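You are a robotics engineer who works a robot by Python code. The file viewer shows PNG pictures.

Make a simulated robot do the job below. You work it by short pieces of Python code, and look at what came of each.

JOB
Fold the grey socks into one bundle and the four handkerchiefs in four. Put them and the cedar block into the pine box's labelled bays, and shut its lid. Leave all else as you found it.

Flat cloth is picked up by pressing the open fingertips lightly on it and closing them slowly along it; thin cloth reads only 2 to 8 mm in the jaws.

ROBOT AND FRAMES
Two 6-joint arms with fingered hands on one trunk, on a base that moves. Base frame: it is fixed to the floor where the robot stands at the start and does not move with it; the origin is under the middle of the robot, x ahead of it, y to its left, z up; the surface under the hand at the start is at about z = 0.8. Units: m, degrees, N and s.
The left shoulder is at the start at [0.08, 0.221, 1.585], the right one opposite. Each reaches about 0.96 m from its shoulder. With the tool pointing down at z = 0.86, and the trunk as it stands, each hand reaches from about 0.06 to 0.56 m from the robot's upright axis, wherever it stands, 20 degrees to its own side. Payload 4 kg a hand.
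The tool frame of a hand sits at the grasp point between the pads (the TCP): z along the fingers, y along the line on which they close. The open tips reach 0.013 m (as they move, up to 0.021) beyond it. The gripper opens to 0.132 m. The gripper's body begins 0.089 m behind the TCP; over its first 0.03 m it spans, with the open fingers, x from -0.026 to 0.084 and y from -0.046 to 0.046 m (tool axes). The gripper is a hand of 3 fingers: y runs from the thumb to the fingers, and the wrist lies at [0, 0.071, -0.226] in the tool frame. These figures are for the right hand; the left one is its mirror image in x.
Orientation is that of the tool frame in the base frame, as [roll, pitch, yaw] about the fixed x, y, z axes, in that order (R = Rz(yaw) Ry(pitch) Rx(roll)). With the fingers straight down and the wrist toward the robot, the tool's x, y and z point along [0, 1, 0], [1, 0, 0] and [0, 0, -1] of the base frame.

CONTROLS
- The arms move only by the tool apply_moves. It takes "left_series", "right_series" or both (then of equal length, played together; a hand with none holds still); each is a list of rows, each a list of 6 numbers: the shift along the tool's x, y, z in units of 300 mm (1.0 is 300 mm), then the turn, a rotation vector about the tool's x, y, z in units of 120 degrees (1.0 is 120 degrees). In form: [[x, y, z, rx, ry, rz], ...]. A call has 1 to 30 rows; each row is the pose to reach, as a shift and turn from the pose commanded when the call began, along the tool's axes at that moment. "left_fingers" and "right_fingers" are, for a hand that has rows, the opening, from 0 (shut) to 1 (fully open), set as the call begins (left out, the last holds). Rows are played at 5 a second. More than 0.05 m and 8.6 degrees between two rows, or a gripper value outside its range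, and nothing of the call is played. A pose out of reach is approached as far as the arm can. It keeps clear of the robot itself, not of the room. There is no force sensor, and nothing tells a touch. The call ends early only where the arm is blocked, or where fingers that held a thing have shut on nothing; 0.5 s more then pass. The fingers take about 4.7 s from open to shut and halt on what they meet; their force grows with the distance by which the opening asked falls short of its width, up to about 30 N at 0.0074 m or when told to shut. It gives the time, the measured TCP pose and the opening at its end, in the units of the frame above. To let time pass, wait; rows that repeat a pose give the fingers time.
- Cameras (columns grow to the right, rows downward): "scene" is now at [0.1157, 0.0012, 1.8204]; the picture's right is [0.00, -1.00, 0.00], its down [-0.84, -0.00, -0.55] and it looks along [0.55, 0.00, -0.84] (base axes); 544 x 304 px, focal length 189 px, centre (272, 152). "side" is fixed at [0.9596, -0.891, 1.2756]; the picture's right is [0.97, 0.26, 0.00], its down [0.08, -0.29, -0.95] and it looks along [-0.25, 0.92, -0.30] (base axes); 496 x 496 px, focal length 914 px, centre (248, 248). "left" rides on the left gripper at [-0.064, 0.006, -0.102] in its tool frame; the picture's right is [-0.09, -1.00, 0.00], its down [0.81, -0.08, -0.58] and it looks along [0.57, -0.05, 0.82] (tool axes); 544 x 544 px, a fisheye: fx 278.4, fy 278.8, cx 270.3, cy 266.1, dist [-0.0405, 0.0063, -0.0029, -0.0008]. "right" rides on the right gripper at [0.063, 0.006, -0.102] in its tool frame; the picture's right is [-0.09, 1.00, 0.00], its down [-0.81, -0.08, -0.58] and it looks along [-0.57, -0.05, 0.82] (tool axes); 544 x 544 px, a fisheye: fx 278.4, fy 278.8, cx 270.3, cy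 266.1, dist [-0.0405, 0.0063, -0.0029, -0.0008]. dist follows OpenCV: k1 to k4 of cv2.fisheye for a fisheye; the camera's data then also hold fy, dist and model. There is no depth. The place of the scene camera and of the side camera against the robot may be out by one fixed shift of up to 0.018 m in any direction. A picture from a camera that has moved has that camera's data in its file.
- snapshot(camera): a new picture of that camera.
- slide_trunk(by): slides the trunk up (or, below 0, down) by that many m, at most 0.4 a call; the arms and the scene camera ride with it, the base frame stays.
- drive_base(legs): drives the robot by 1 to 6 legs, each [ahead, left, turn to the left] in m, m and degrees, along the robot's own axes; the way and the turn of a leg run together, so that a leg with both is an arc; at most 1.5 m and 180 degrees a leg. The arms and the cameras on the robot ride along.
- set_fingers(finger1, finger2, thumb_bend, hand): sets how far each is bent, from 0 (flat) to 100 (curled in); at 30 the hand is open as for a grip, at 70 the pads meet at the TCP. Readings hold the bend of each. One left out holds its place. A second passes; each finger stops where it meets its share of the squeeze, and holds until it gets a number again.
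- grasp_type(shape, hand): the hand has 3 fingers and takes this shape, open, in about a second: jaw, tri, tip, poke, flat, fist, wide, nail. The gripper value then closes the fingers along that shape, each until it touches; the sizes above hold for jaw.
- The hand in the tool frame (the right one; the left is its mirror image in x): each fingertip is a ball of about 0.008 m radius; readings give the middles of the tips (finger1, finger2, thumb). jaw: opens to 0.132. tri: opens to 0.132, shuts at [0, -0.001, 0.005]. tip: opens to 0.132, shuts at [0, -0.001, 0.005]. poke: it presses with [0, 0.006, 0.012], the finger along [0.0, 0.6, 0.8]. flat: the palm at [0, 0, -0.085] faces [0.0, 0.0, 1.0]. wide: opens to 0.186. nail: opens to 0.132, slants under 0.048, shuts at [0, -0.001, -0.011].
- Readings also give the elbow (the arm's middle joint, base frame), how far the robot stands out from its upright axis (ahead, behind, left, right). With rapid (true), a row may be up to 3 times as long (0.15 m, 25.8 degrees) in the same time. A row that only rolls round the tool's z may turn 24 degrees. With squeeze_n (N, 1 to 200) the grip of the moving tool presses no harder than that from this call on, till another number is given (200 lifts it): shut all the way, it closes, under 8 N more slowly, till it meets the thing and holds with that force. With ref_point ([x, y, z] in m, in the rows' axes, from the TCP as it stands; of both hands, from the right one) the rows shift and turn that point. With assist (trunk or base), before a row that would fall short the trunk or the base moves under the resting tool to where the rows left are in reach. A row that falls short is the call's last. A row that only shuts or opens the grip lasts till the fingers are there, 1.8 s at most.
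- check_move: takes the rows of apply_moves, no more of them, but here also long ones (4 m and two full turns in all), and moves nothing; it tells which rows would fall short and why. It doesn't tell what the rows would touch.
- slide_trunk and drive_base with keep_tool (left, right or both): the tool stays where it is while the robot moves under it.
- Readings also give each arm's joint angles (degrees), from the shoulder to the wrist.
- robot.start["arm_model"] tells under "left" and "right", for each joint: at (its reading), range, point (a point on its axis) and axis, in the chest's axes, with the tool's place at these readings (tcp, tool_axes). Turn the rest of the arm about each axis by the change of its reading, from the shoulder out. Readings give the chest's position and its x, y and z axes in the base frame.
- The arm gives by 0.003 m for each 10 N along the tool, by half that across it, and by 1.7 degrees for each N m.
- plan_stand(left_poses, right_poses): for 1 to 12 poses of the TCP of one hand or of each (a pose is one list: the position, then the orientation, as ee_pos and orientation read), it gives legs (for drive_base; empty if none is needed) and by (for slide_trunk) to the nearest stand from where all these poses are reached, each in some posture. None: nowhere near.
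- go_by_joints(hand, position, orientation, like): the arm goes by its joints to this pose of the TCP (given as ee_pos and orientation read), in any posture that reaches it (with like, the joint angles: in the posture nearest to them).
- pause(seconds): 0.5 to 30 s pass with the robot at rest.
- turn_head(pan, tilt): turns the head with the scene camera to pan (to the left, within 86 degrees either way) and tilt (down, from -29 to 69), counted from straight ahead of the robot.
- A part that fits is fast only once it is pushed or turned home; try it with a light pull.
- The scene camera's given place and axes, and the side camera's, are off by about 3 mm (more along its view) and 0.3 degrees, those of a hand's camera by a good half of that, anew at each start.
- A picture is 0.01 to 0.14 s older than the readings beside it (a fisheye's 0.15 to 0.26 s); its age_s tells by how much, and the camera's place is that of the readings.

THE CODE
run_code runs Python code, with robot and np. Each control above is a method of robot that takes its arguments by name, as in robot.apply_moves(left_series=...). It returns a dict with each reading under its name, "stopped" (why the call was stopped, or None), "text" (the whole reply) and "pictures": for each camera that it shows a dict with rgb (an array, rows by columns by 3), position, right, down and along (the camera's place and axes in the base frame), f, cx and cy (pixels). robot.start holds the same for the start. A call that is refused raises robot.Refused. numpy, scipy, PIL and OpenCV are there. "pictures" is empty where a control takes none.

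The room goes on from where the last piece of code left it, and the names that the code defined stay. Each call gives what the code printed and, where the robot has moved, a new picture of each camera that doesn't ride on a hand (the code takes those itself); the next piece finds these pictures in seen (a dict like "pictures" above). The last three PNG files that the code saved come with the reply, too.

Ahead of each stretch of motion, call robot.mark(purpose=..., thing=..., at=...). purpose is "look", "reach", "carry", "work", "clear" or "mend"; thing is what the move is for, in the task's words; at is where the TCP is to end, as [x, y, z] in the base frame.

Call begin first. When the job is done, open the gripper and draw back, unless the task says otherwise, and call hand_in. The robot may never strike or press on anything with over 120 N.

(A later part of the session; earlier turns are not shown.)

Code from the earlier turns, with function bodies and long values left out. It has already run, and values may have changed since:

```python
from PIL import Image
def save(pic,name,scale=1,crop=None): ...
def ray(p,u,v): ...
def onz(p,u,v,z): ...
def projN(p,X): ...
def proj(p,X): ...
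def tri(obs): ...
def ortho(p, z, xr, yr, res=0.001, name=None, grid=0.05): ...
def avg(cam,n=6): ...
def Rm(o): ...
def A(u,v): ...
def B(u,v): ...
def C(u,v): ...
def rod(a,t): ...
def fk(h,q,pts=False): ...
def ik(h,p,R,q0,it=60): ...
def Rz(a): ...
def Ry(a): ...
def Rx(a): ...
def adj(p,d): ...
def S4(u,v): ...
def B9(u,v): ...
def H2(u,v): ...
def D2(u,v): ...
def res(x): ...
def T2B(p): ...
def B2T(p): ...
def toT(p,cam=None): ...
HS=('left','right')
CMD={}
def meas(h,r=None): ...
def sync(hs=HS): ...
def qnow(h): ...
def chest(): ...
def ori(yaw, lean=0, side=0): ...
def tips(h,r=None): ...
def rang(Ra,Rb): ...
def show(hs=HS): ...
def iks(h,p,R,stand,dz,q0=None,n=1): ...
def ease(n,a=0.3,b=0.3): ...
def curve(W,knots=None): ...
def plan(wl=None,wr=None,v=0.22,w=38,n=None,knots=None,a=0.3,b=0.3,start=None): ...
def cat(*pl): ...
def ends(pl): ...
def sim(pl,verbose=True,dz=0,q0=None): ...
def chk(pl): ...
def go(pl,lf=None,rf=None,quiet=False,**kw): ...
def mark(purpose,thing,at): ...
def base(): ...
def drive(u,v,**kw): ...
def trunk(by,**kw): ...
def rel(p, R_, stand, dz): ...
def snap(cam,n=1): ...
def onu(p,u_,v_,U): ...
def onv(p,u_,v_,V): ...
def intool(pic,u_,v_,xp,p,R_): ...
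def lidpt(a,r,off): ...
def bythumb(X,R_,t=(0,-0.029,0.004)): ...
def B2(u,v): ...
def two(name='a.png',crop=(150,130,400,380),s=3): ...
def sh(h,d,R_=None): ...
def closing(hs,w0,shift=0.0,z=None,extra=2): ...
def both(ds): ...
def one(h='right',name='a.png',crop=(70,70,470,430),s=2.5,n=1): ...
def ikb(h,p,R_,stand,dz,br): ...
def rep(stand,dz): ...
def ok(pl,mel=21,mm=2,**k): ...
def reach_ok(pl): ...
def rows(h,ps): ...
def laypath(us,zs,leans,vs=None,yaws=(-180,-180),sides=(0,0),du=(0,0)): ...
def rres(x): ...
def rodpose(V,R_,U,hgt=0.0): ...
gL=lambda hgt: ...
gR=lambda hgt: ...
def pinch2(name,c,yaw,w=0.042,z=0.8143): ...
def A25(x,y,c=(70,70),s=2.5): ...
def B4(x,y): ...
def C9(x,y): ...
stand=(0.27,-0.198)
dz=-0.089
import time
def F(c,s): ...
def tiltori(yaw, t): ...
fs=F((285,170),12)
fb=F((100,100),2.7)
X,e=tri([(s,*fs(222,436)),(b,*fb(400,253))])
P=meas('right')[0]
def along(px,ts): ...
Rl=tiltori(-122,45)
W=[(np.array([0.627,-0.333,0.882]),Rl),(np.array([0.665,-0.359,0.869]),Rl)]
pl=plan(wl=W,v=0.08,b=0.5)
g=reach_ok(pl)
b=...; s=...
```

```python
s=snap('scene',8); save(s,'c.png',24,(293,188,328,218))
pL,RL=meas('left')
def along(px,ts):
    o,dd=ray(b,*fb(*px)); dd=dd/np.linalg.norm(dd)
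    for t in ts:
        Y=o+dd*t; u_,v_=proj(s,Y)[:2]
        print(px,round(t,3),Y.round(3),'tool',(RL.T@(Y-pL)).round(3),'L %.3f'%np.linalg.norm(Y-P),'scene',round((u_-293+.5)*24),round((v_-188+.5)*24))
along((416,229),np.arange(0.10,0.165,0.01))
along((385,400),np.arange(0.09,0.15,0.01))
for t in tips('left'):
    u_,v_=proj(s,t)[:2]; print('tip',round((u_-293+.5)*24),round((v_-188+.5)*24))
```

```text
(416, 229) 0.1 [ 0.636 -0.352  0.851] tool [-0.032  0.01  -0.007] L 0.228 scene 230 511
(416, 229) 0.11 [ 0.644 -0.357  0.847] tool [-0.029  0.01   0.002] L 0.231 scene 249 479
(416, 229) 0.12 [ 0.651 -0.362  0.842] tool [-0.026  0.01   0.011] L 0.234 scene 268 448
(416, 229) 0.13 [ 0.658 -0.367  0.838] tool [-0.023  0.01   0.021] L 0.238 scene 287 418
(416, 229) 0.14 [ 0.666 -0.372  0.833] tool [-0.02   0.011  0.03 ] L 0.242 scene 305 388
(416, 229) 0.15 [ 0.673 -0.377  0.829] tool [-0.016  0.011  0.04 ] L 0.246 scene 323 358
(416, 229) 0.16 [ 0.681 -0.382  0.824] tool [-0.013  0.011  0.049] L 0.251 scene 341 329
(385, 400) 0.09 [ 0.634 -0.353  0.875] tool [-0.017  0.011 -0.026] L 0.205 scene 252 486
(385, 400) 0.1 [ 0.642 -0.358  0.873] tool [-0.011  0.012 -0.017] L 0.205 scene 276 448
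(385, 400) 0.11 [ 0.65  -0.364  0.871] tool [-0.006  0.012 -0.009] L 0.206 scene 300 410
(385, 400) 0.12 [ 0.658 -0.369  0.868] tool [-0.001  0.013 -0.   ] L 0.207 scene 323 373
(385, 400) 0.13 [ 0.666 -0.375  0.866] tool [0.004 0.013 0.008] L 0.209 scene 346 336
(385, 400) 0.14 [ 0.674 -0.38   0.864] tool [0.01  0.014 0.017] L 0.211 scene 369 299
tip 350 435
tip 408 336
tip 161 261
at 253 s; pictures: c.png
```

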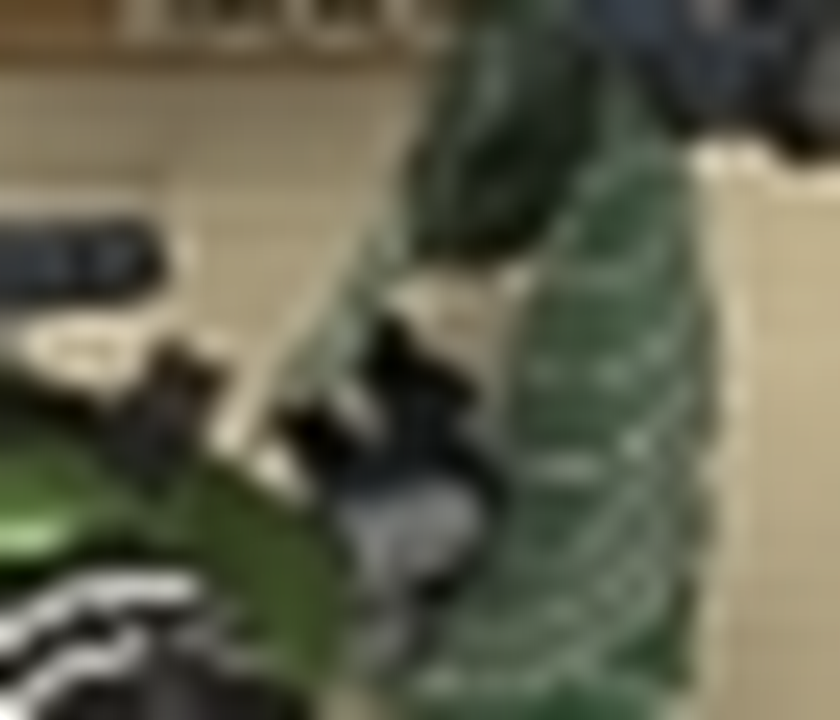

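```python
mark('mend','green handkerchief',CMD['left'][0]); go(closing(['left'],0.03,0.004,extra=1),lf=0,squeeze_n=12)
b=one('left','b.png',(100,100,460,460),2.7,n=1)
WL=[(np.array([0.655,-0.315,0.905]),tiltori(-138,36)),(np.array([0.64,-0.272,0.975]),tiltori(-160,18)),(np.array([0.625,-0.262,1.055]),ori(-178,0))]
WR=[(np.array([0.652,-0.412,1.072]),ori(-157,0,4)),(np.array([0.64,-0.438,1.065]),ori(-159,0,2)),(np.array([0.625,-0.46,1.055]),ori(-160,0,0))]
pl=plan(wl=WL,wr=WR,v=0.11,knots=[0,0.28,0.64,1],a=0.35,b=0.5)
print(np.round([np.linalg.norm(l[0]-r[0]) for l,r in zip(pl['left'],pl['right'])],3))
g=reach_ok(pl); print(len(pl['left']),g, ok(pl))
```

```text
t 254.9 stopped None base [ 0.2698 -0.1976] 0.18 chest z 1.4961
left p [ 0.6626 -0.3616  0.8688] err mm [-0.3  0.8 -0.2] deg 0.13 w 0.0 bend [71.0, 71.0, 70.0] q [-68.8   2.5  78.  -57.9 -82.1 -26.3]
   tips [[0.657, -0.364, 0.8557], [0.6722, -0.3703, 0.8729], [0.6686, -0.3579, 0.8655]] tool [[-0.0118, 0.005, 0.0068], [0.0119, 0.0024, 0.0061], [-0.0001, -0.0063, 0.0045]]
[0.208 0.205 0.202 0.198 0.194 0.19  0.189 0.189 0.189 0.189 0.19  0.192
 0.194 0.196 0.198 0.198]
sim left n 16 margin 18 (15, array([ -54.,    1.,  122.,  -32.,  -97., -136.])) max joint step 13 err 0.0001 end [ -54.    1.  122.  -32.  -97. -136.]
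sim right n 16 margin 5 (15, array([ 17., -19., 142.,  23., -89., 150.])) max joint step 1 err 0.0001 end [ 17. -19. 142.  23. -89. 150.]
16 True True
at 255 s; pictures: scene, side, b.png
```

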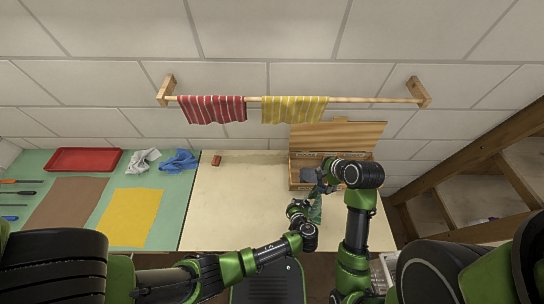

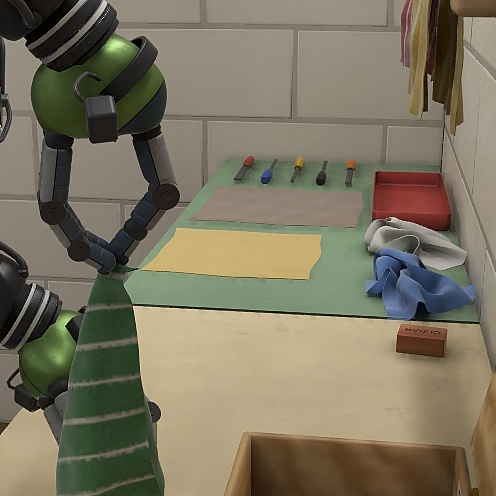

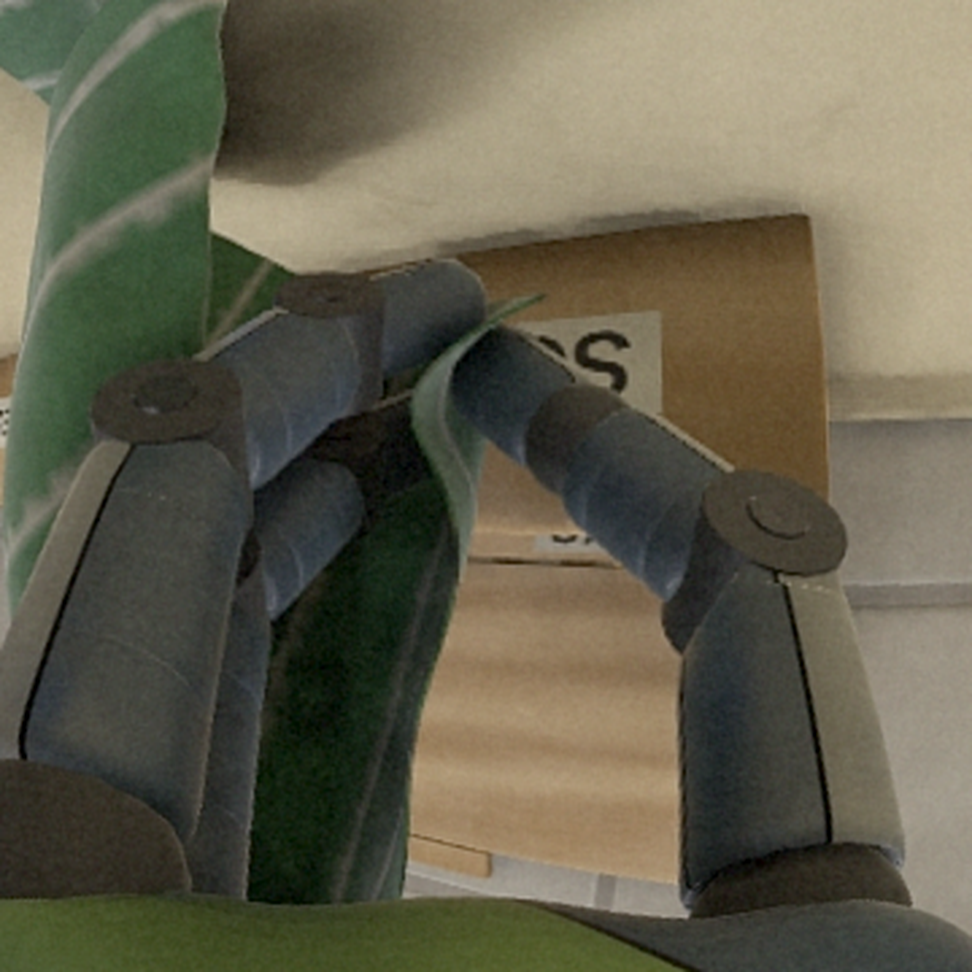

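```python
mark('mend','green handkerchief',pl['left'][-1][0]); go(pl)
time.sleep(2)
a,b=two('a.png',(110,70,430,390),2.2)
s=snap('scene',2); save(s,'c.png',9,(260,165,360,245))
```

```text
t 258.6 stopped None base [ 0.2698 -0.1976] 0.18 chest z 1.4961
left p [ 0.6251 -0.2613  1.0545] err mm [ 0.1  0.7 -0.5] deg 0.24 w 0.0 bend [71.0, 71.0, 70.0] q [ -54.5    1.2  122.5  -32.7  -97.7 -135.7]
   tips [[0.6208, -0.2502, 1.0476], [0.6231, -0.2732, 1.0484], [0.6314, -0.2609, 1.05]] tool [[-0.0112, 0.0039, 0.0069], [0.0119, 0.0024, 0.0061], [-0.0001, -0.0063, 0.0045]]
right p [ 0.625  -0.4608  1.0537] err mm [ 0.  -0.8 -1.3] deg 0.36 w 0.0044 bend [71.0, 71.0, 76.0] q [ 17.5 -19.8 141.9  23.1 -88.8 148.8]
   tips [[0.6241, -0.474, 1.0507], [0.6154, -0.4519, 1.0519], [0.6309, -0.4583, 1.053]] tool [[0.012, 0.0054, 0.003], [-0.0117, 0.006, 0.0018], [-0.0004, -0.0064, 0.0007]]
at 259 s; pictures: scene, side, a.png, c.png
```

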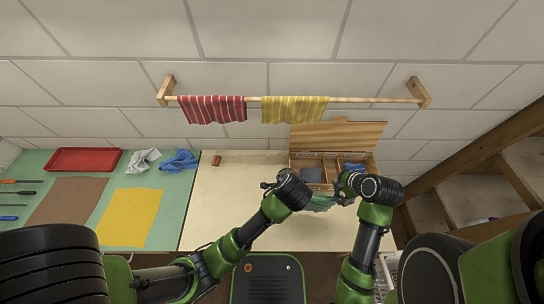

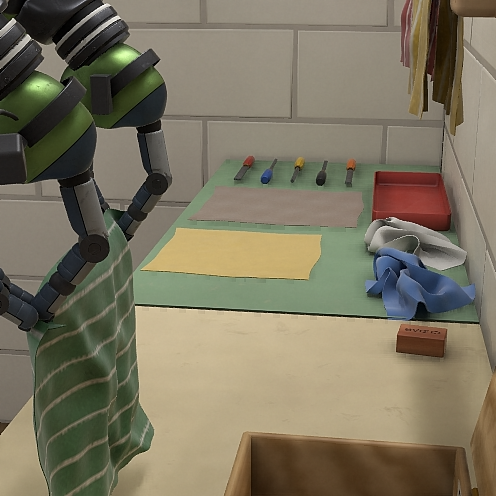

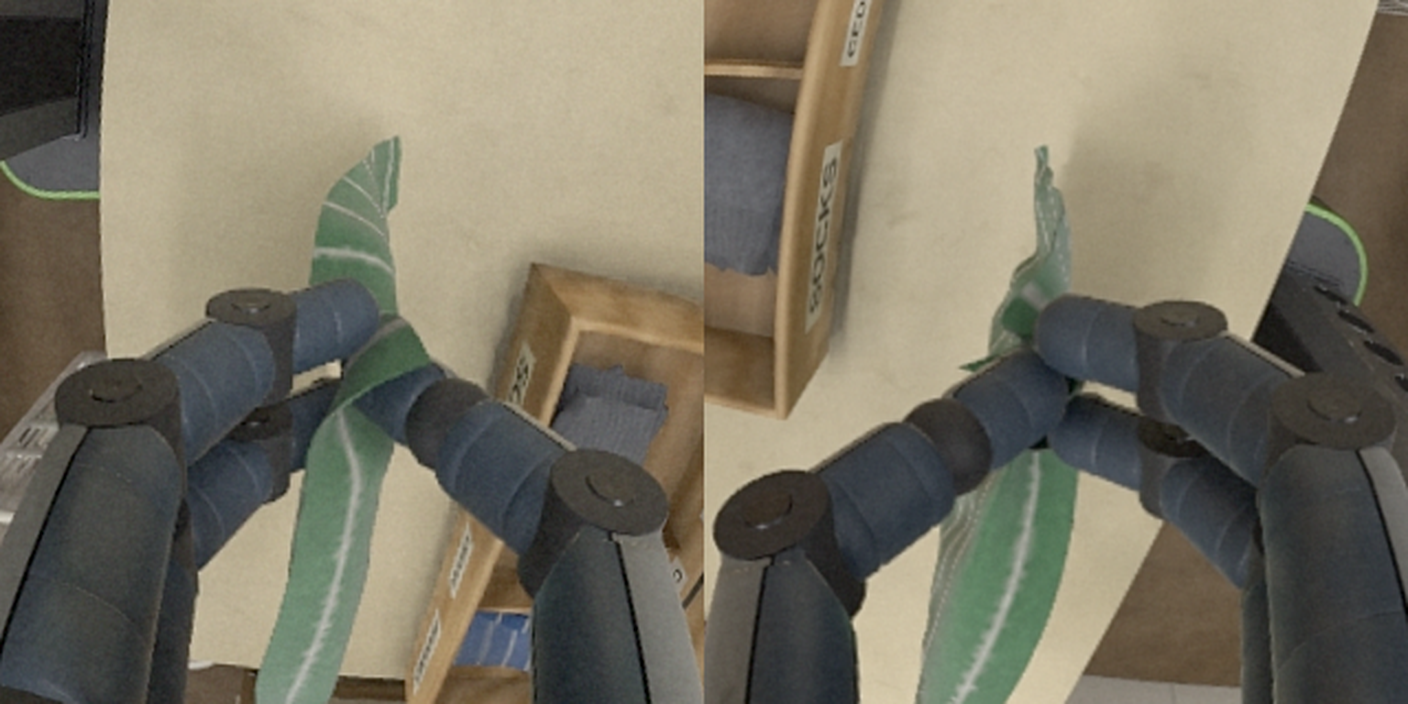

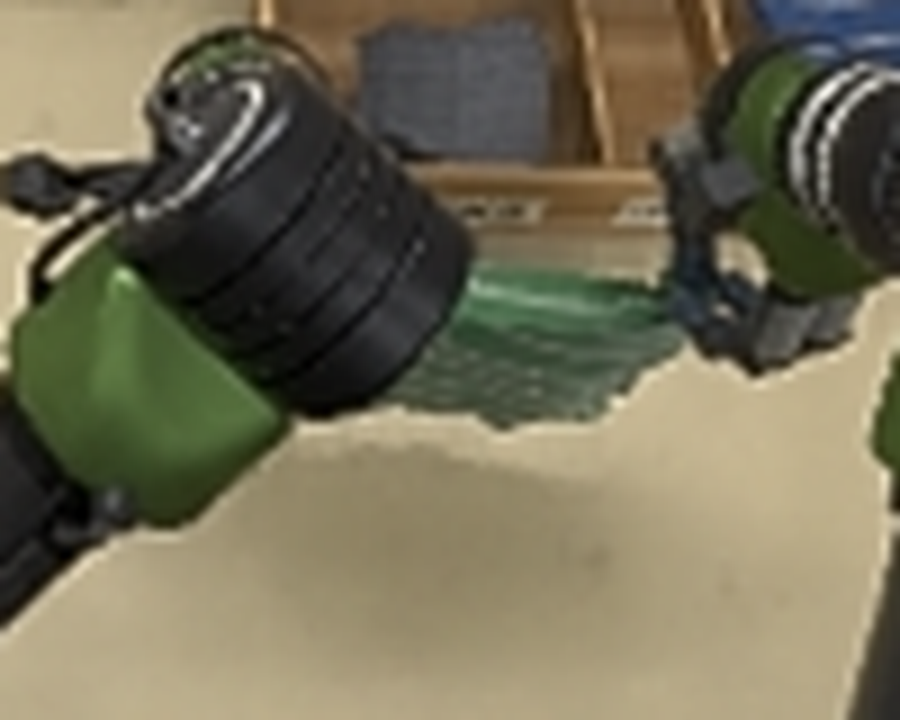

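```python
def zpath(us,zs,vl=-0.261,vr=-0.461,yl=-180,yr=-160,leans=None):
    leans=leans or [0]*len(us)
    return [(np.array([u,vl,z]),ori(yl,l)) for u,z,l in zip(us,zs,leans)],[(np.array([u,vr,z]),ori(yr,l)) for u,z,l in zip(us,zs,leans)]
WL,WR=zpath((0.578,),(1.034,),leans=[-3])
p1=plan(wl=WL,wr=WR,v=0.05,a=0.5,b=0.5)
st={h:p1[h][-1] for h in HS}
WL,WR=zpath((0.61,0.655,0.70),(1.012,0.969,0.922),leans=[0,0,0])
p2=plan(wl=WL,wr=WR,v=0.09,start=st,a=0.3,b=0.3)
pl=cat(p1,p2)
g=reach_ok(pl); print(len(pl['left']),g, ok(pl))
```

```text
CHECK: right hand would fall short: row 4, 5, 6, 7, 8, 9, 10, 11, 12, 13, 14 (row 4: the arm would meet the robot's body; short by 0.005 m and 0.0 degrees; another posture of the arm reaches the last pose; with assist the robot looks for a place from which the rows are in reach)
left fingertips at the last pose, as now bent (base frame): [[0.72, -0.165, 0.914], [0.724, -0.189, 0.915], [0.732, -0.176, 0.916]]
right fingertips at the last pose, as now bent (base frame): [[0.749, -0.39, 0.918], [0.738, -0.369, 0.918], [0.754, -0.374, 0.92]]
sim left n 20 margin 17 (7, array([ -59.,   -3.,  124.,  -31.,  -98., -132.])) max joint step 3 err 0.0001 end [ -45.    3.   98.  -28.  -72. -133.]
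sim right n 20 margin 4 (7, array([ 20., -27., 143.,  24., -87., 145.])) max joint step 3 err 0.0001 end [ 13. -13. 114.  22. -67. 145.]
20 False True
at 259 s; pictures: scene, side
```

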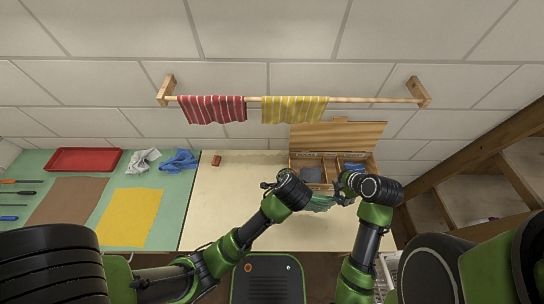

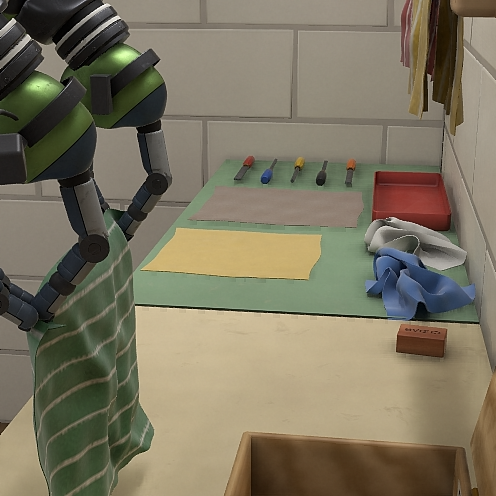

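```python
def zp(us,zs,ll,lr,vl=-0.261,vr=-0.461,yl=-180,yr=-160):
    return [(np.array([u,vl,z]),ori(yl,l)) for u,z,l in zip(us,zs,ll)],[(np.array([u,vr,z]),ori(yr,l)) for u,z,l in zip(us,zs,lr)]
WL,WR=zp((0.578,),(1.034,),[-3],[-14])
p1=plan(wl=WL,wr=WR,v=0.05,a=0.5,b=0.5)
st={h:p1[h][-1] for h in HS}
WL,WR=zp((0.61,0.655,0.70),(1.012,0.969,0.922),[0,0,0],[-9,-3,0])
p2=plan(wl=WL,wr=WR,v=0.09,start=st,a=0.3,b=0.3)
st={h:p2[h][-1] for h in HS}
WL,WR=zp((0.685,0.645,0.605),(0.895,0.862,0.83),[0,-4,-8],[0,-5,-12])
p3=plan(wl=WL,wr=WR,v=0.09,start=st,a=0.3,b=0.5)
pl=cat(p1,p2,p3)
g=reach_ok(pl); print(len(pl['left']),g, ok(pl))
if g:
    mark('mend','green handkerchief',p2['right'][-1][0]); go(cat(p1,p2))
    a,b=two('a.png',(110,40,430,360),2.2)
    s=snap('scene',4); save(s,'c.png',9,(260,165,360,245))
```

```text
sim left n 31 margin 17 (7, array([ -59.,   -3.,  124.,  -31.,  -98., -132.])) max joint step 3 err 0.0001 end [ -52.   -3.   90.  -27.  -68. -122.]
sim right n 31 margin 5 (0, array([ 17., -19., 142.,  22., -89., 150.])) max joint step 4 err 0.0001 end [ 15. -20. 105.  21. -65. 141.]
31 True True
t 263.6 stopped None base [ 0.2698 -0.1976] 0.18 chest z 1.4961
left p [ 0.6994 -0.2603  0.9216] err mm [-0.6  0.7 -0.4] deg 0.37 w 0.0 bend [71.0, 71.0, 70.0] q [ -45.5    2.5   98.   -28.7  -72.7 -132.7]
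   tips [[0.6955, -0.2491, 0.9148], [0.697, -0.2722, 0.9155], [0.7057, -0.2602, 0.9171]] tool [[-0.0112, 0.0039, 0.0069], [0.0119, 0.0024, 0.0061], [-0.0001, -0.0063, 0.0045]]
right p [ 0.6998 -0.4618  0.9211] err mm [-0.2 -0.8 -0.9] deg 0.36 w 0.0044 bend [71.0, 71.0, 76.0] q [ 13.3 -13.8 114.3  22.6 -67.3 143.9]
   tips [[0.6989, -0.4749, 0.9181], [0.6902, -0.4529, 0.9193], [0.7057, -0.4592, 0.9204]] tool [[0.012, 0.0054, 0.003], [-0.0117, 0.006, 0.0018], [-0.0004, -0.0064, 0.0007]]
at 264 s; pictures: scene, side, a.png, c.png
```

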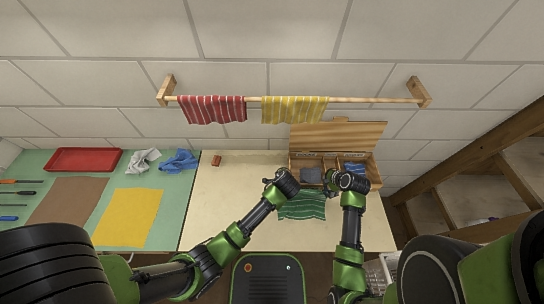

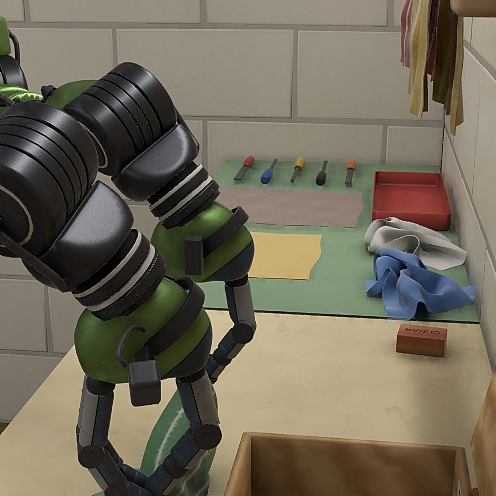

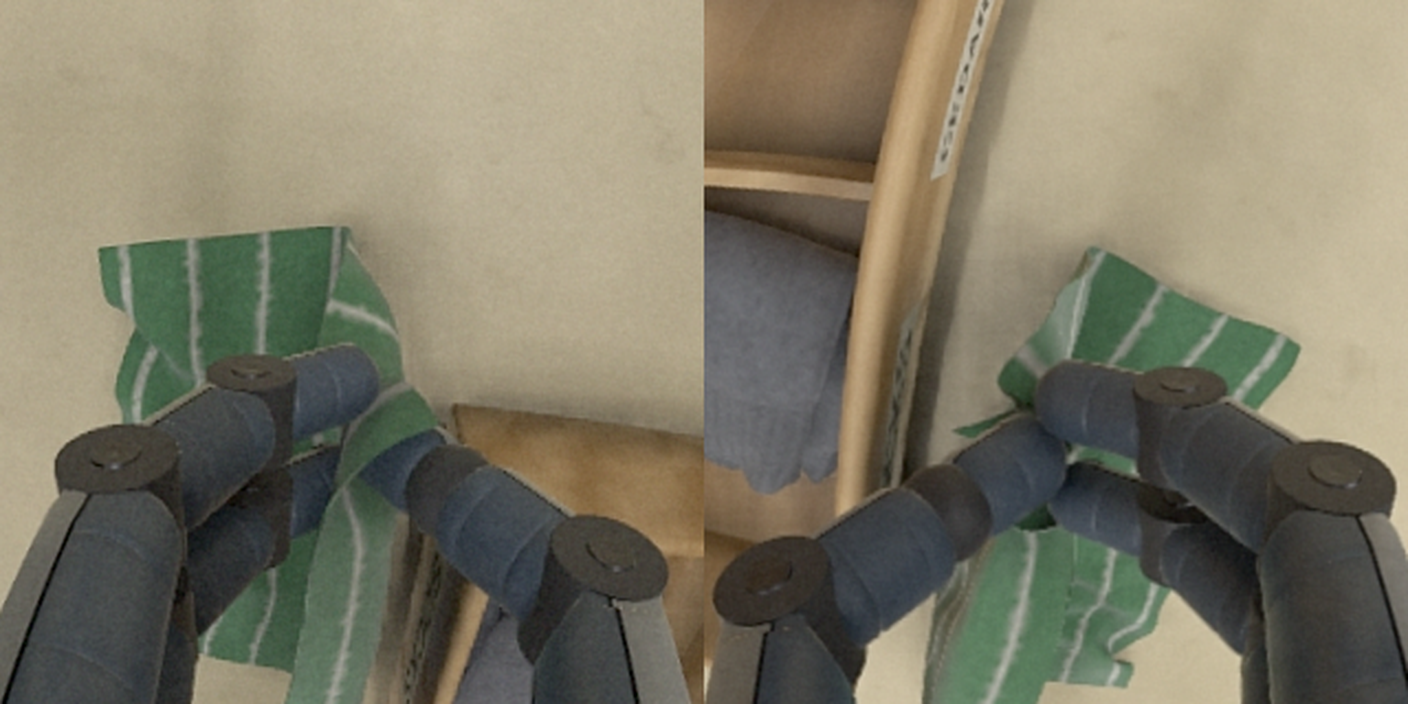

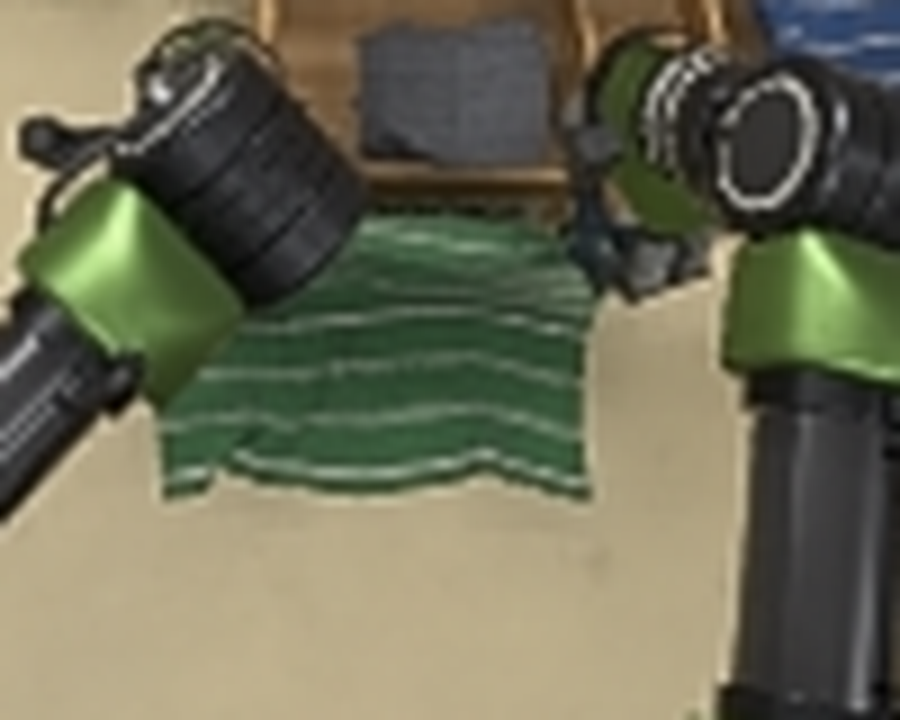

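```python
f2=F((110,40),2.2)
print('L corner',onz(a,*f2(98,248),0.803).round(3),'L side',onz(a,*f2(345,227),0.803).round(3))
print('R corner',onz(b,*f2(1300-704,345),0.803).round(3),'R side',onz(b,*f2(1095-704,247),0.803).round(3))
fs=F((260,165),9)
print(onz(s,*fs(163,497),0.803).round(3),onz(s,*fs(592,500),0.803).round(3),onz(s,*fs(360,497),0.803).round(3))
ortho(s,0.805,(0.52,0.76),(-0.52,-0.20),0.0004,'b.png');
```

```text
L corner [ 0.598 -0.244  0.803] L side [ 0.693 -0.234  0.803]
R corner [ 0.601 -0.471  0.803] R side [ 0.691 -0.483  0.803]
[ 0.598 -0.241  0.803] [ 0.598 -0.465  0.803] [ 0.599 -0.344  0.803]
at 264 s; pictures: b.png
```

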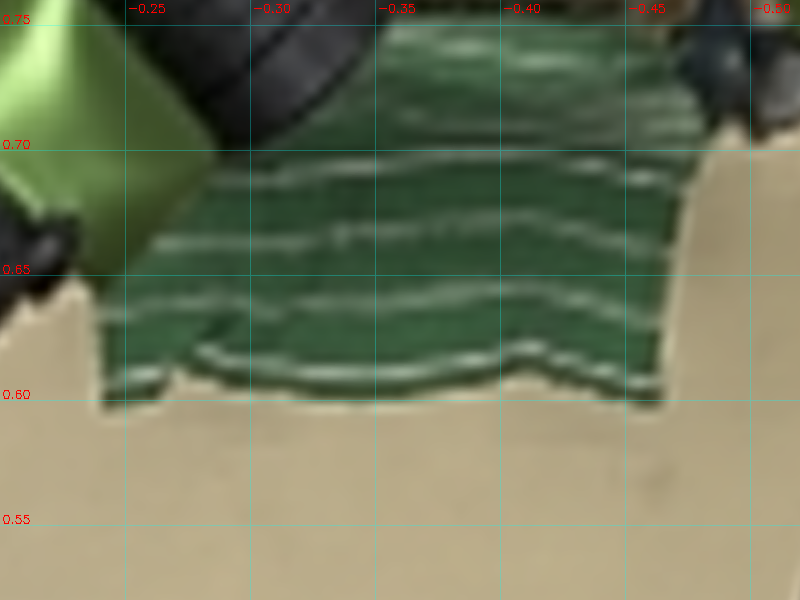

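```python
WL,WR=zp((0.678,0.642,0.612),(0.895,0.860,0.824),[0,-6,-14],[0,-6,-14],vl=-0.259,vr=-0.459)
pl=plan(wl=WL,wr=WR,v=0.09,a=0.3,b=0.5)
g=reach_ok(pl); print(len(pl['left']),g, ok(pl))
if g:
    mark('work','green handkerchief',pl['right'][-1][0]); go(pl)
    a,b=two('a.png',(110,90,430,410),2.2)
    s=snap('scene',4); ortho(s,0.808,(0.52,0.76),(-0.52,-0.20),0.0004,'b.png');
```

```text
sim left n 11 margin 40 (0, array([ -45.,    2.,   97.,  -29.,  -72., -132.])) max joint step 2 err 0.0001 end [ -48.   -0.   86.  -20.  -69. -127.]
sim right n 11 margin 28 (0, array([ 13., -14., 114.,  22., -66., 144.])) max joint step 2 err 0.0001 end [ 14. -17. 102.  20. -66. 143.]
11 True True
t 266.1 stopped None base [ 0.2698 -0.1976] 0.18 chest z 1.4961
left p [ 0.6123 -0.2581  0.8237] err mm [ 0.3  0.9 -0.3] deg 0.20 w 0.0 bend [71.0, 71.0, 70.0] q [ -48.6   -0.4   86.5  -20.7  -69.6 -126.8]
   tips [[0.6068, -0.2469, 0.818], [0.6085, -0.27, 0.8183], [0.6173, -0.2579, 0.8178]] tool [[-0.0112, 0.0039, 0.0069], [0.0119, 0.0024, 0.0061], [-0.0001, -0.0063, 0.0045]]
right p [ 0.6121 -0.4603  0.8231] err mm [ 0.1 -1.3 -0.9] deg 0.35 w 0.0044 bend [71.0, 71.0, 76.0] q [ 14.6 -17.8 102.6  20.4 -65.5 141.4]
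   tips [[0.6105, -0.4735, 0.8204], [0.6023, -0.4514, 0.8236], [0.6177, -0.4577, 0.821]] tool [[0.012, 0.0054, 0.003], [-0.0117, 0.006, 0.0018], [-0.0004, -0.0064, 0.0007]]
at 266 s; pictures: scene, side, a.png, b.png
```

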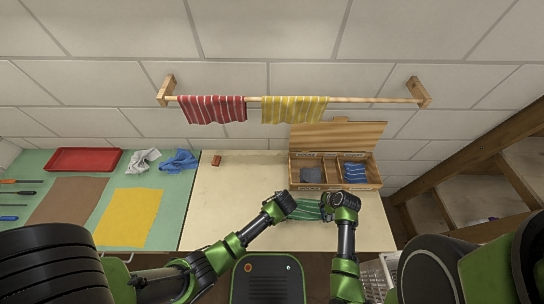

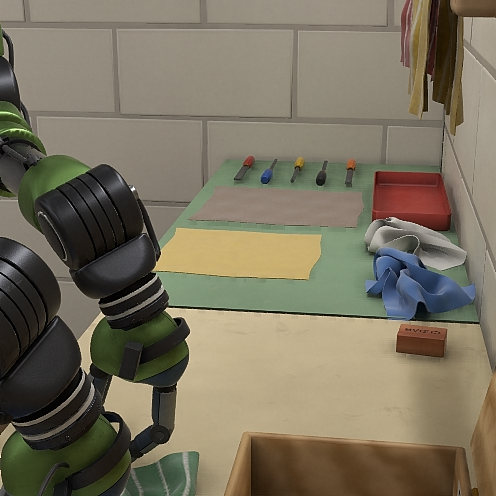

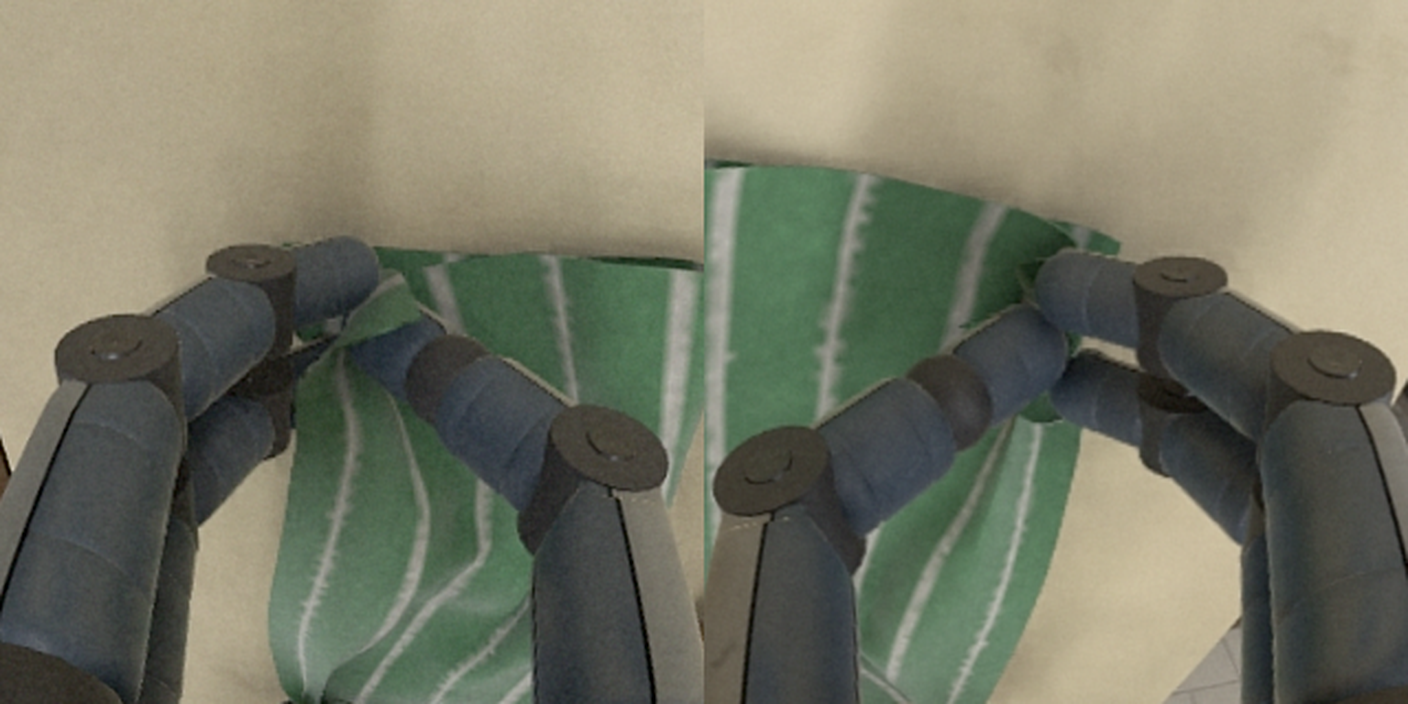

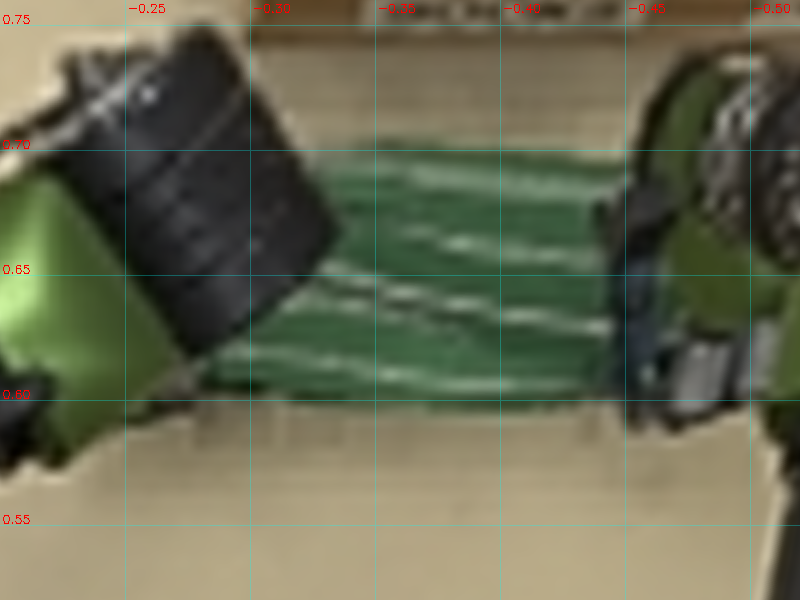

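```python
f2=F((110,90),2.2)
print('L corner',onz(a,*f2(284,242),0.803).round(3),'stripes',[onz(a,*f2(*p),0.806).round(3) for p in ((437,268),(550,256),(684,270))])
print('R corner',onz(b,*f2(1121-704,243),0.803).round(3),[onz(b,*f2(p[0]-704,p[1]),0.806).round(3) for p in ((1082,230),(998,205),(866,176),(730,170))])
im1=ortho(a,0.808,(0.56,0.76),(-0.40,-0.20),0.0003); im2=ortho(b,0.808,(0.56,0.76),(-0.52,-0.32),0.0003)
Image.fromarray(np.hstack([im1,im2])).save('b.png')
```

```text
L corner [ 0.589 -0.246  0.803] stripes [array([ 0.623, -0.244,  0.806]), array([ 0.646, -0.236,  0.806]), array([ 0.675, -0.231,  0.806])]
R corner [ 0.597 -0.478  0.803] [array([ 0.608, -0.48 ,  0.806]), array([ 0.627, -0.483,  0.806]), array([ 0.653, -0.485,  0.806]), array([ 0.68 , -0.484,  0.806])]
at 266 s; pictures: b.png
```

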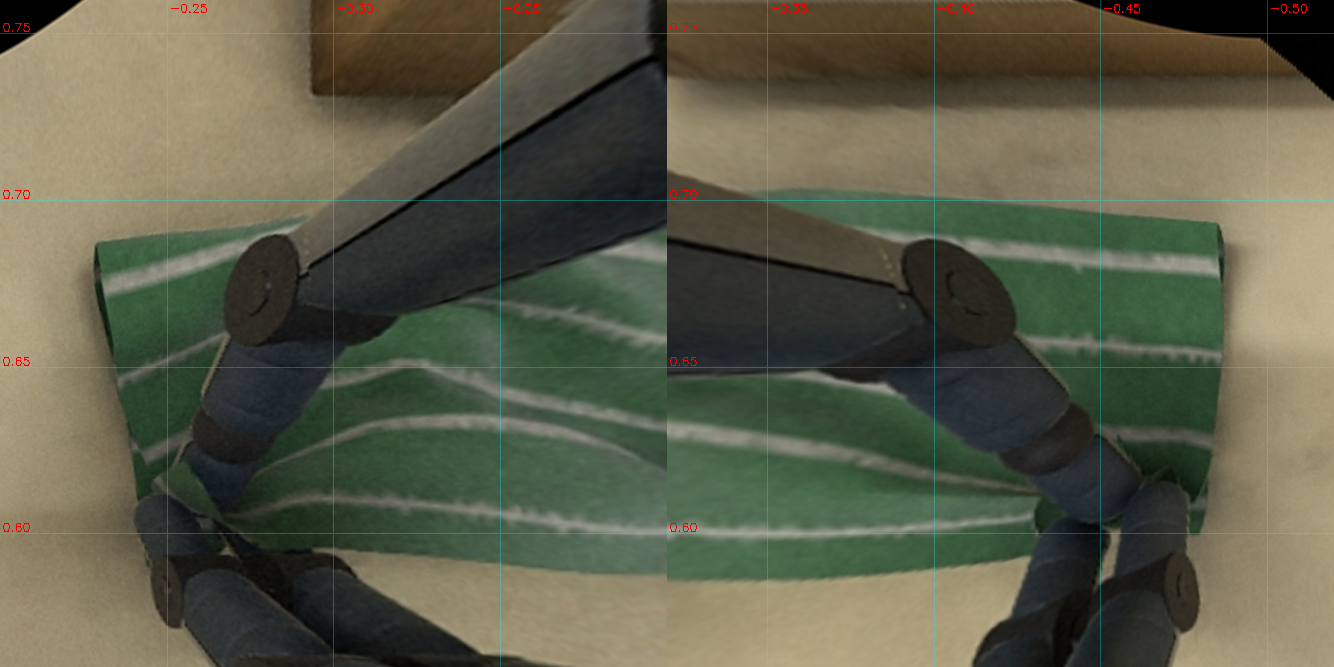

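```python
G0=dict(CMD)
WL,WR=both([(-0.008,0,0.003),(-0.02,0,0.008),(-0.036,0,0.018)])
p1=plan(wl=WL,wr=WR,n=7,a=0.2,b=0.0)
st={h:p1[h][-1] for h in HS}
p2=plan(wl=[(np.array([0.572,-0.235,0.885]),ori(-180,-5)),(np.array([0.61,-0.04,0.95]),ori(-170,10))],wr=[(np.array([0.58,-0.462,0.875]),ori(-145,-8)),(np.array([0.64,-0.452,0.875]),ori(-92,0))],start=st,v=0.2,w=45,a=0.2)
pl=cat(p1,p2)
g=reach_ok(pl); print(len(pl['left']),g, ok(pl))
if g:
    mark('clear','green handkerchief',pl['right'][-1][0]); go(pl,lf=0.03,rf=0.034,squeeze_n=200)
    a=one('right','a.png',(30,70,470,430),2.2,n=2)
    s=snap('scene',4); ortho(s,0.808,(0.52,0.76),(-0.52,-0.20),0.0004,'b.png');
```

```text
CHECK: right hand would fall short: row 8, 9, 10, 11, 12, 13, 14, 15, 16 (row 8: the arm would meet the robot's body; short by 0.007 m and 3.0 degrees; another posture of the arm reaches the last pose; with assist the robot looks for a place from which the rows are in reach)
left fingertips at the last pose, as now bent (base frame): [[0.604, 0.042, 0.942], [0.612, 0.02, 0.943], [0.617, 0.034, 0.946]]
right fingertips at the last pose, as now bent (base frame): [[0.701, -0.38, 0.871], [0.677, -0.382, 0.871], [0.688, -0.369, 0.873]]
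sim left n 17 margin 18 (16, array([ -25.,  -33.,  129.,  -31.,  -56., -136.])) max joint step 8 err 0.0001 end [ -25.  -33.  129.  -31.  -56. -136.]
sim right n 17 margin 12 (16, array([  19.,  -11.,  104.,   39., -103.,   78.])) max joint step 9 err 0.0001 end [  19.  -11.  104.   39. -103.   78.]
17 False True
at 266 s; pictures: scene, side
```

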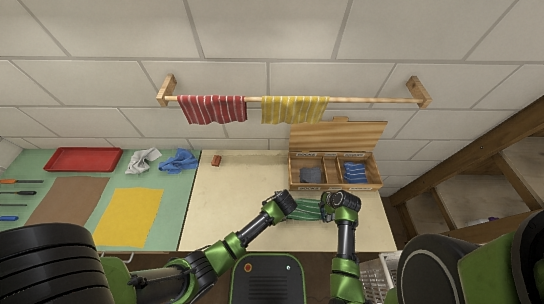

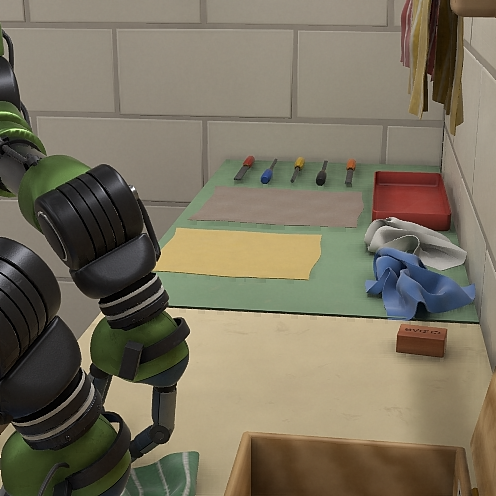

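```python
WR=[(G0['right'][0]+np.array(d),ori(-160,l)) for d,l in (((-0.008,0,0.003),-16),((-0.02,0,0.008),-19),((-0.034,0,0.018),-23))]
p1=plan(wl=WL,wr=WR,n=7,a=0.2,b=0.0)
st={h:p1[h][-1] for h in HS}
p2=plan(wl=[(np.array([0.572,-0.235,0.885]),ori(-180,-5)),(np.array([0.63,-0.04,0.95]),ori(-170,6))],wr=[(np.array([0.59,-0.462,0.868]),ori(-145,-17)),(np.array([0.64,-0.452,0.875]),ori(-92,0))],start=st,v=0.2,w=45,a=0.2)
pl=cat(p1,p2)
g=reach_ok(pl); print(len(pl['left']),g, ok(pl))
if g:
    mark('clear','green handkerchief',pl['right'][-1][0]); go(pl,lf=0.03,rf=0.034,squeeze_n=200)
    a=one('right','a.png',(30,70,470,430),2.2,n=2)
    s=snap('scene',4); ortho(s,0.808,(0.52,0.76),(-0.52,-0.20),0.0004,'b.png');
```

```text
sim left n 17 margin 20 (15, array([ -24.,  -28.,  127.,  -26.,  -61., -142.])) max joint step 9 err 0.0001 end [ -21.  -28.  127.  -24.  -60. -144.]
sim right n 17 margin 12 (16, array([  19.,  -11.,  104.,   39., -103.,   78.])) max joint step 9 err 0.0001 end [  19.  -11.  104.   39. -103.   78.]
17 True True
Traceback (most recent call last):
  File "code111", line 8, in <module>
    mark('clear','green handkerchief',pl['right'][-1][0]); go(pl,lf=0.03,rf=0.034,squeeze_n=200)
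                                                           ~~^^^^^^^^^^^^^^^^^^^^^^^^^^^^^^^^^^^
  File "code11", line 61, in go
    r=robot.apply_moves(**args,**kw); ST['r']=r
Refused: row 11 steps farther than a row can; nothing moved
at 266 s; pictures: scene, side
```

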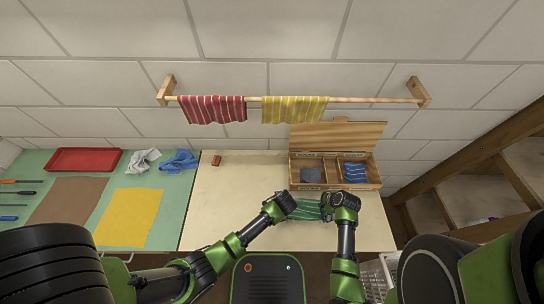

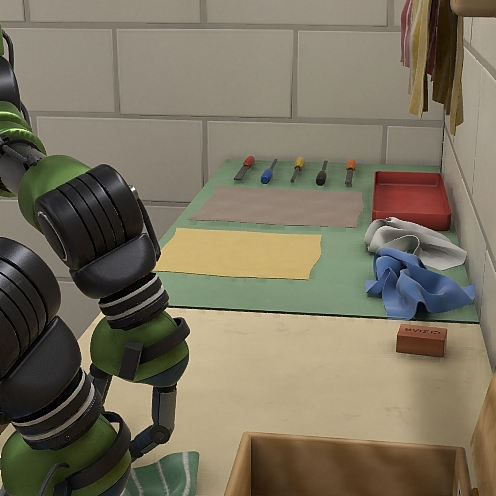

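```python
p2=plan(wl=[(np.array([0.572,-0.235,0.885]),ori(-180,-5)),(np.array([0.63,-0.04,0.95]),ori(-170,6))],wr=[(np.array([0.59,-0.462,0.868]),ori(-145,-17)),(np.array([0.64,-0.452,0.875]),ori(-92,0))],start=st,v=0.2,w=40,a=0.2)
pl=cat(p1,p2)
g=reach_ok(pl); print(len(pl['left']),g)
if g:
    mark('clear','green handkerchief',pl['right'][-1][0]); go(pl,lf=0.03,rf=0.034,squeeze_n=200)
    a=one('right','a.png',(30,70,470,430),2.2,n=2)
    s=snap('scene',4); ortho(s,0.808,(0.52,0.76),(-0.52,-0.20),0.0004,'b.png');
```

```text
19 True
t 271.1 stopped None base [ 0.2698 -0.1976] 0.18 chest z 1.4961
left p [ 0.6294 -0.0399  0.9493] err mm [-0.6  0.1 -0.7] deg 0.27 w 0.0317 bend [61.0, 61.0, 60.0] q [ -21.7  -28.1  127.7  -24.7  -60.4 -143.3]
   tips [[0.6054, -0.0326, 0.941], [0.6095, -0.0557, 0.9419], [0.6532, -0.0362, 0.9475]] tool [[-0.0114, 0.0231, 0.0058], [0.0121, 0.0229, 0.0054], [0.0004, -0.0238, 0.0042]]
right p [ 0.6393 -0.4532  0.8743] err mm [-0.7 -1.2 -0.7] deg 0.13 w 0.0331 bend [60.0, 60.0, 60.0] q [  20.1  -11.7  104.5   39.  -103.7   77.6]
   tips [[0.6504, -0.4789, 0.8693], [0.6261, -0.4774, 0.8695], [0.6404, -0.4272, 0.8706]] tool [[0.0119, 0.0253, 0.005], [-0.0124, 0.0247, 0.0048], [0.0002, -0.026, 0.0037]]
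at 271 s; pictures: scene, side, a.png, b.png
```

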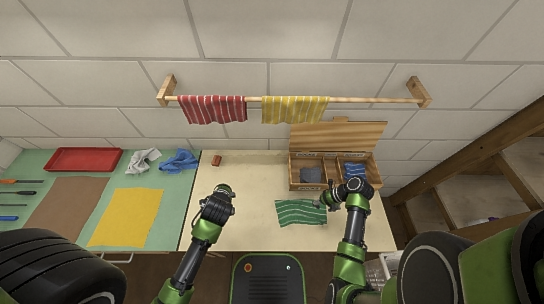

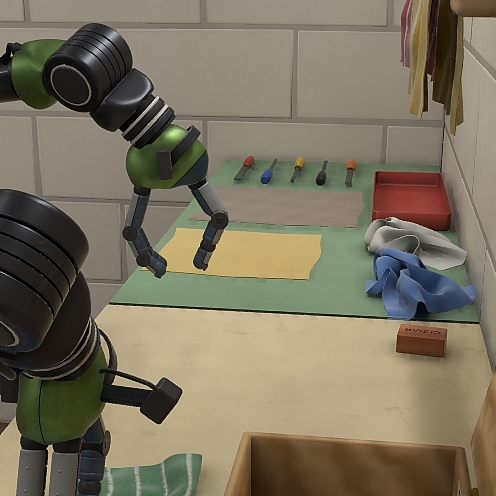

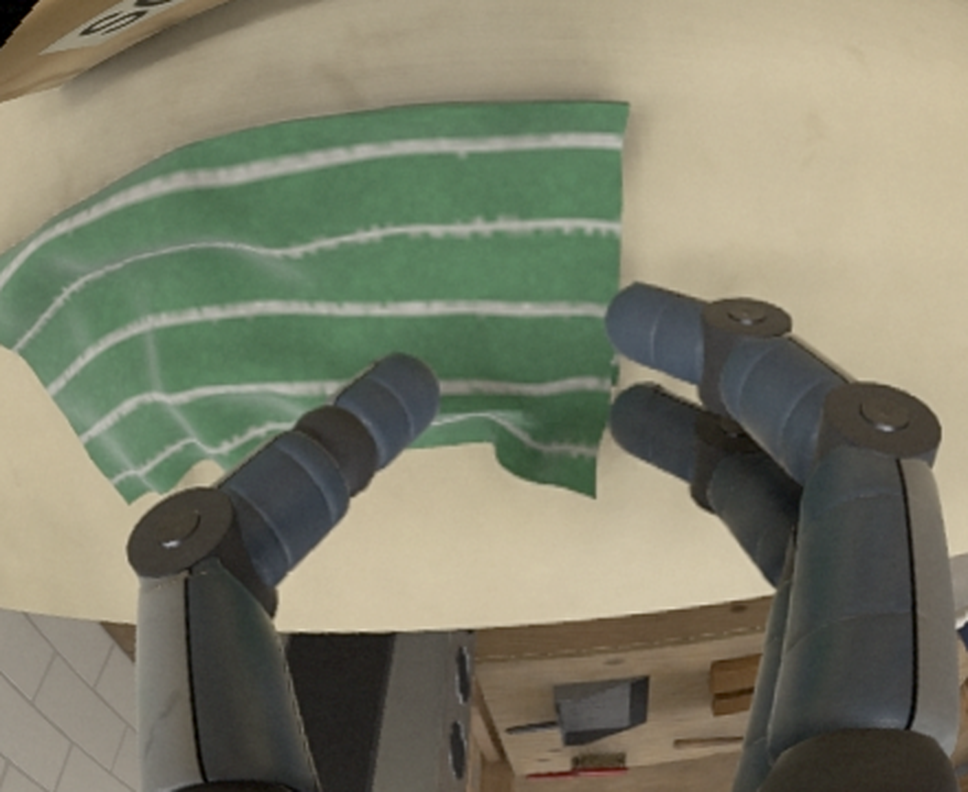

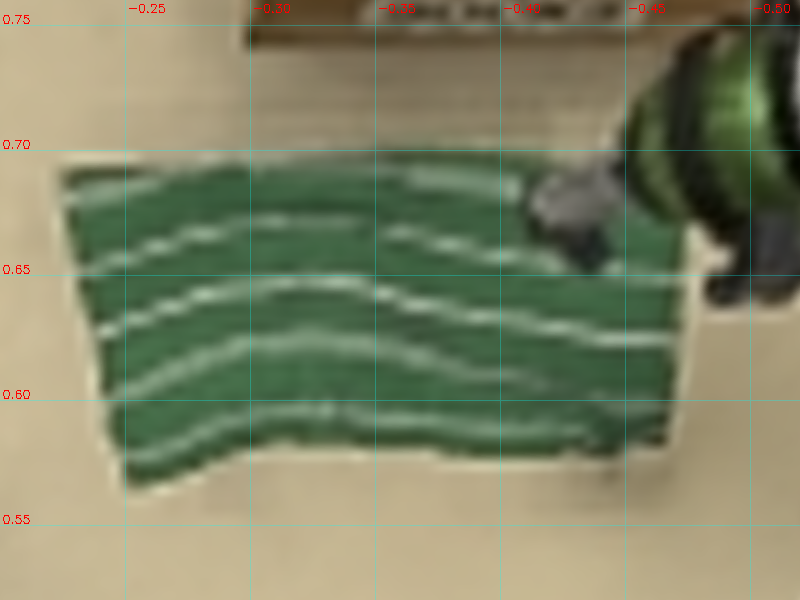

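```python
fa=F((30,70),2.2)
for p in ((629,101),(622,228),(612,385),(596,498),(130,503),(50,392),(15,350)):
    print(p,onz(a,*fa(*p),0.806).round(3))
ortho(a,0.807,(0.54,0.73),(-0.52,-0.20),0.0003,'b.png')
for sd in (0,-20,-30,-40):
    print(sd,[int(ikb('right',(0.638,-0.268,0.828),ori(y,0,sd),stand,dz,1)[0]) for y in (-70,-80,-90)],[int(ikb('right',(0.638,-0.36,0.90),ori(y,0,sd),stand,dz,1)[0]) for y in (-70,-80,-90)])
```

```text
(629, 101) [ 0.689 -0.487  0.806]
(622, 228) [ 0.651 -0.482  0.806]
(612, 385) [ 0.599 -0.475  0.806]
(596, 498) [ 0.551 -0.467  0.806]
(130, 503) [ 0.567 -0.261  0.806]
(50, 392) [ 0.63  -0.247  0.806]
(15, 350) [ 0.653 -0.236  0.806]
0 [25, 32, 38] [5, 12, 18]
-20 [25, 31, 37] [8, 14, 21]
-30 [23, 28, 34] [8, 14, 20]
-40 [21, 26, 31] [7, 13, 18]
at 271 s; pictures: b.png
```

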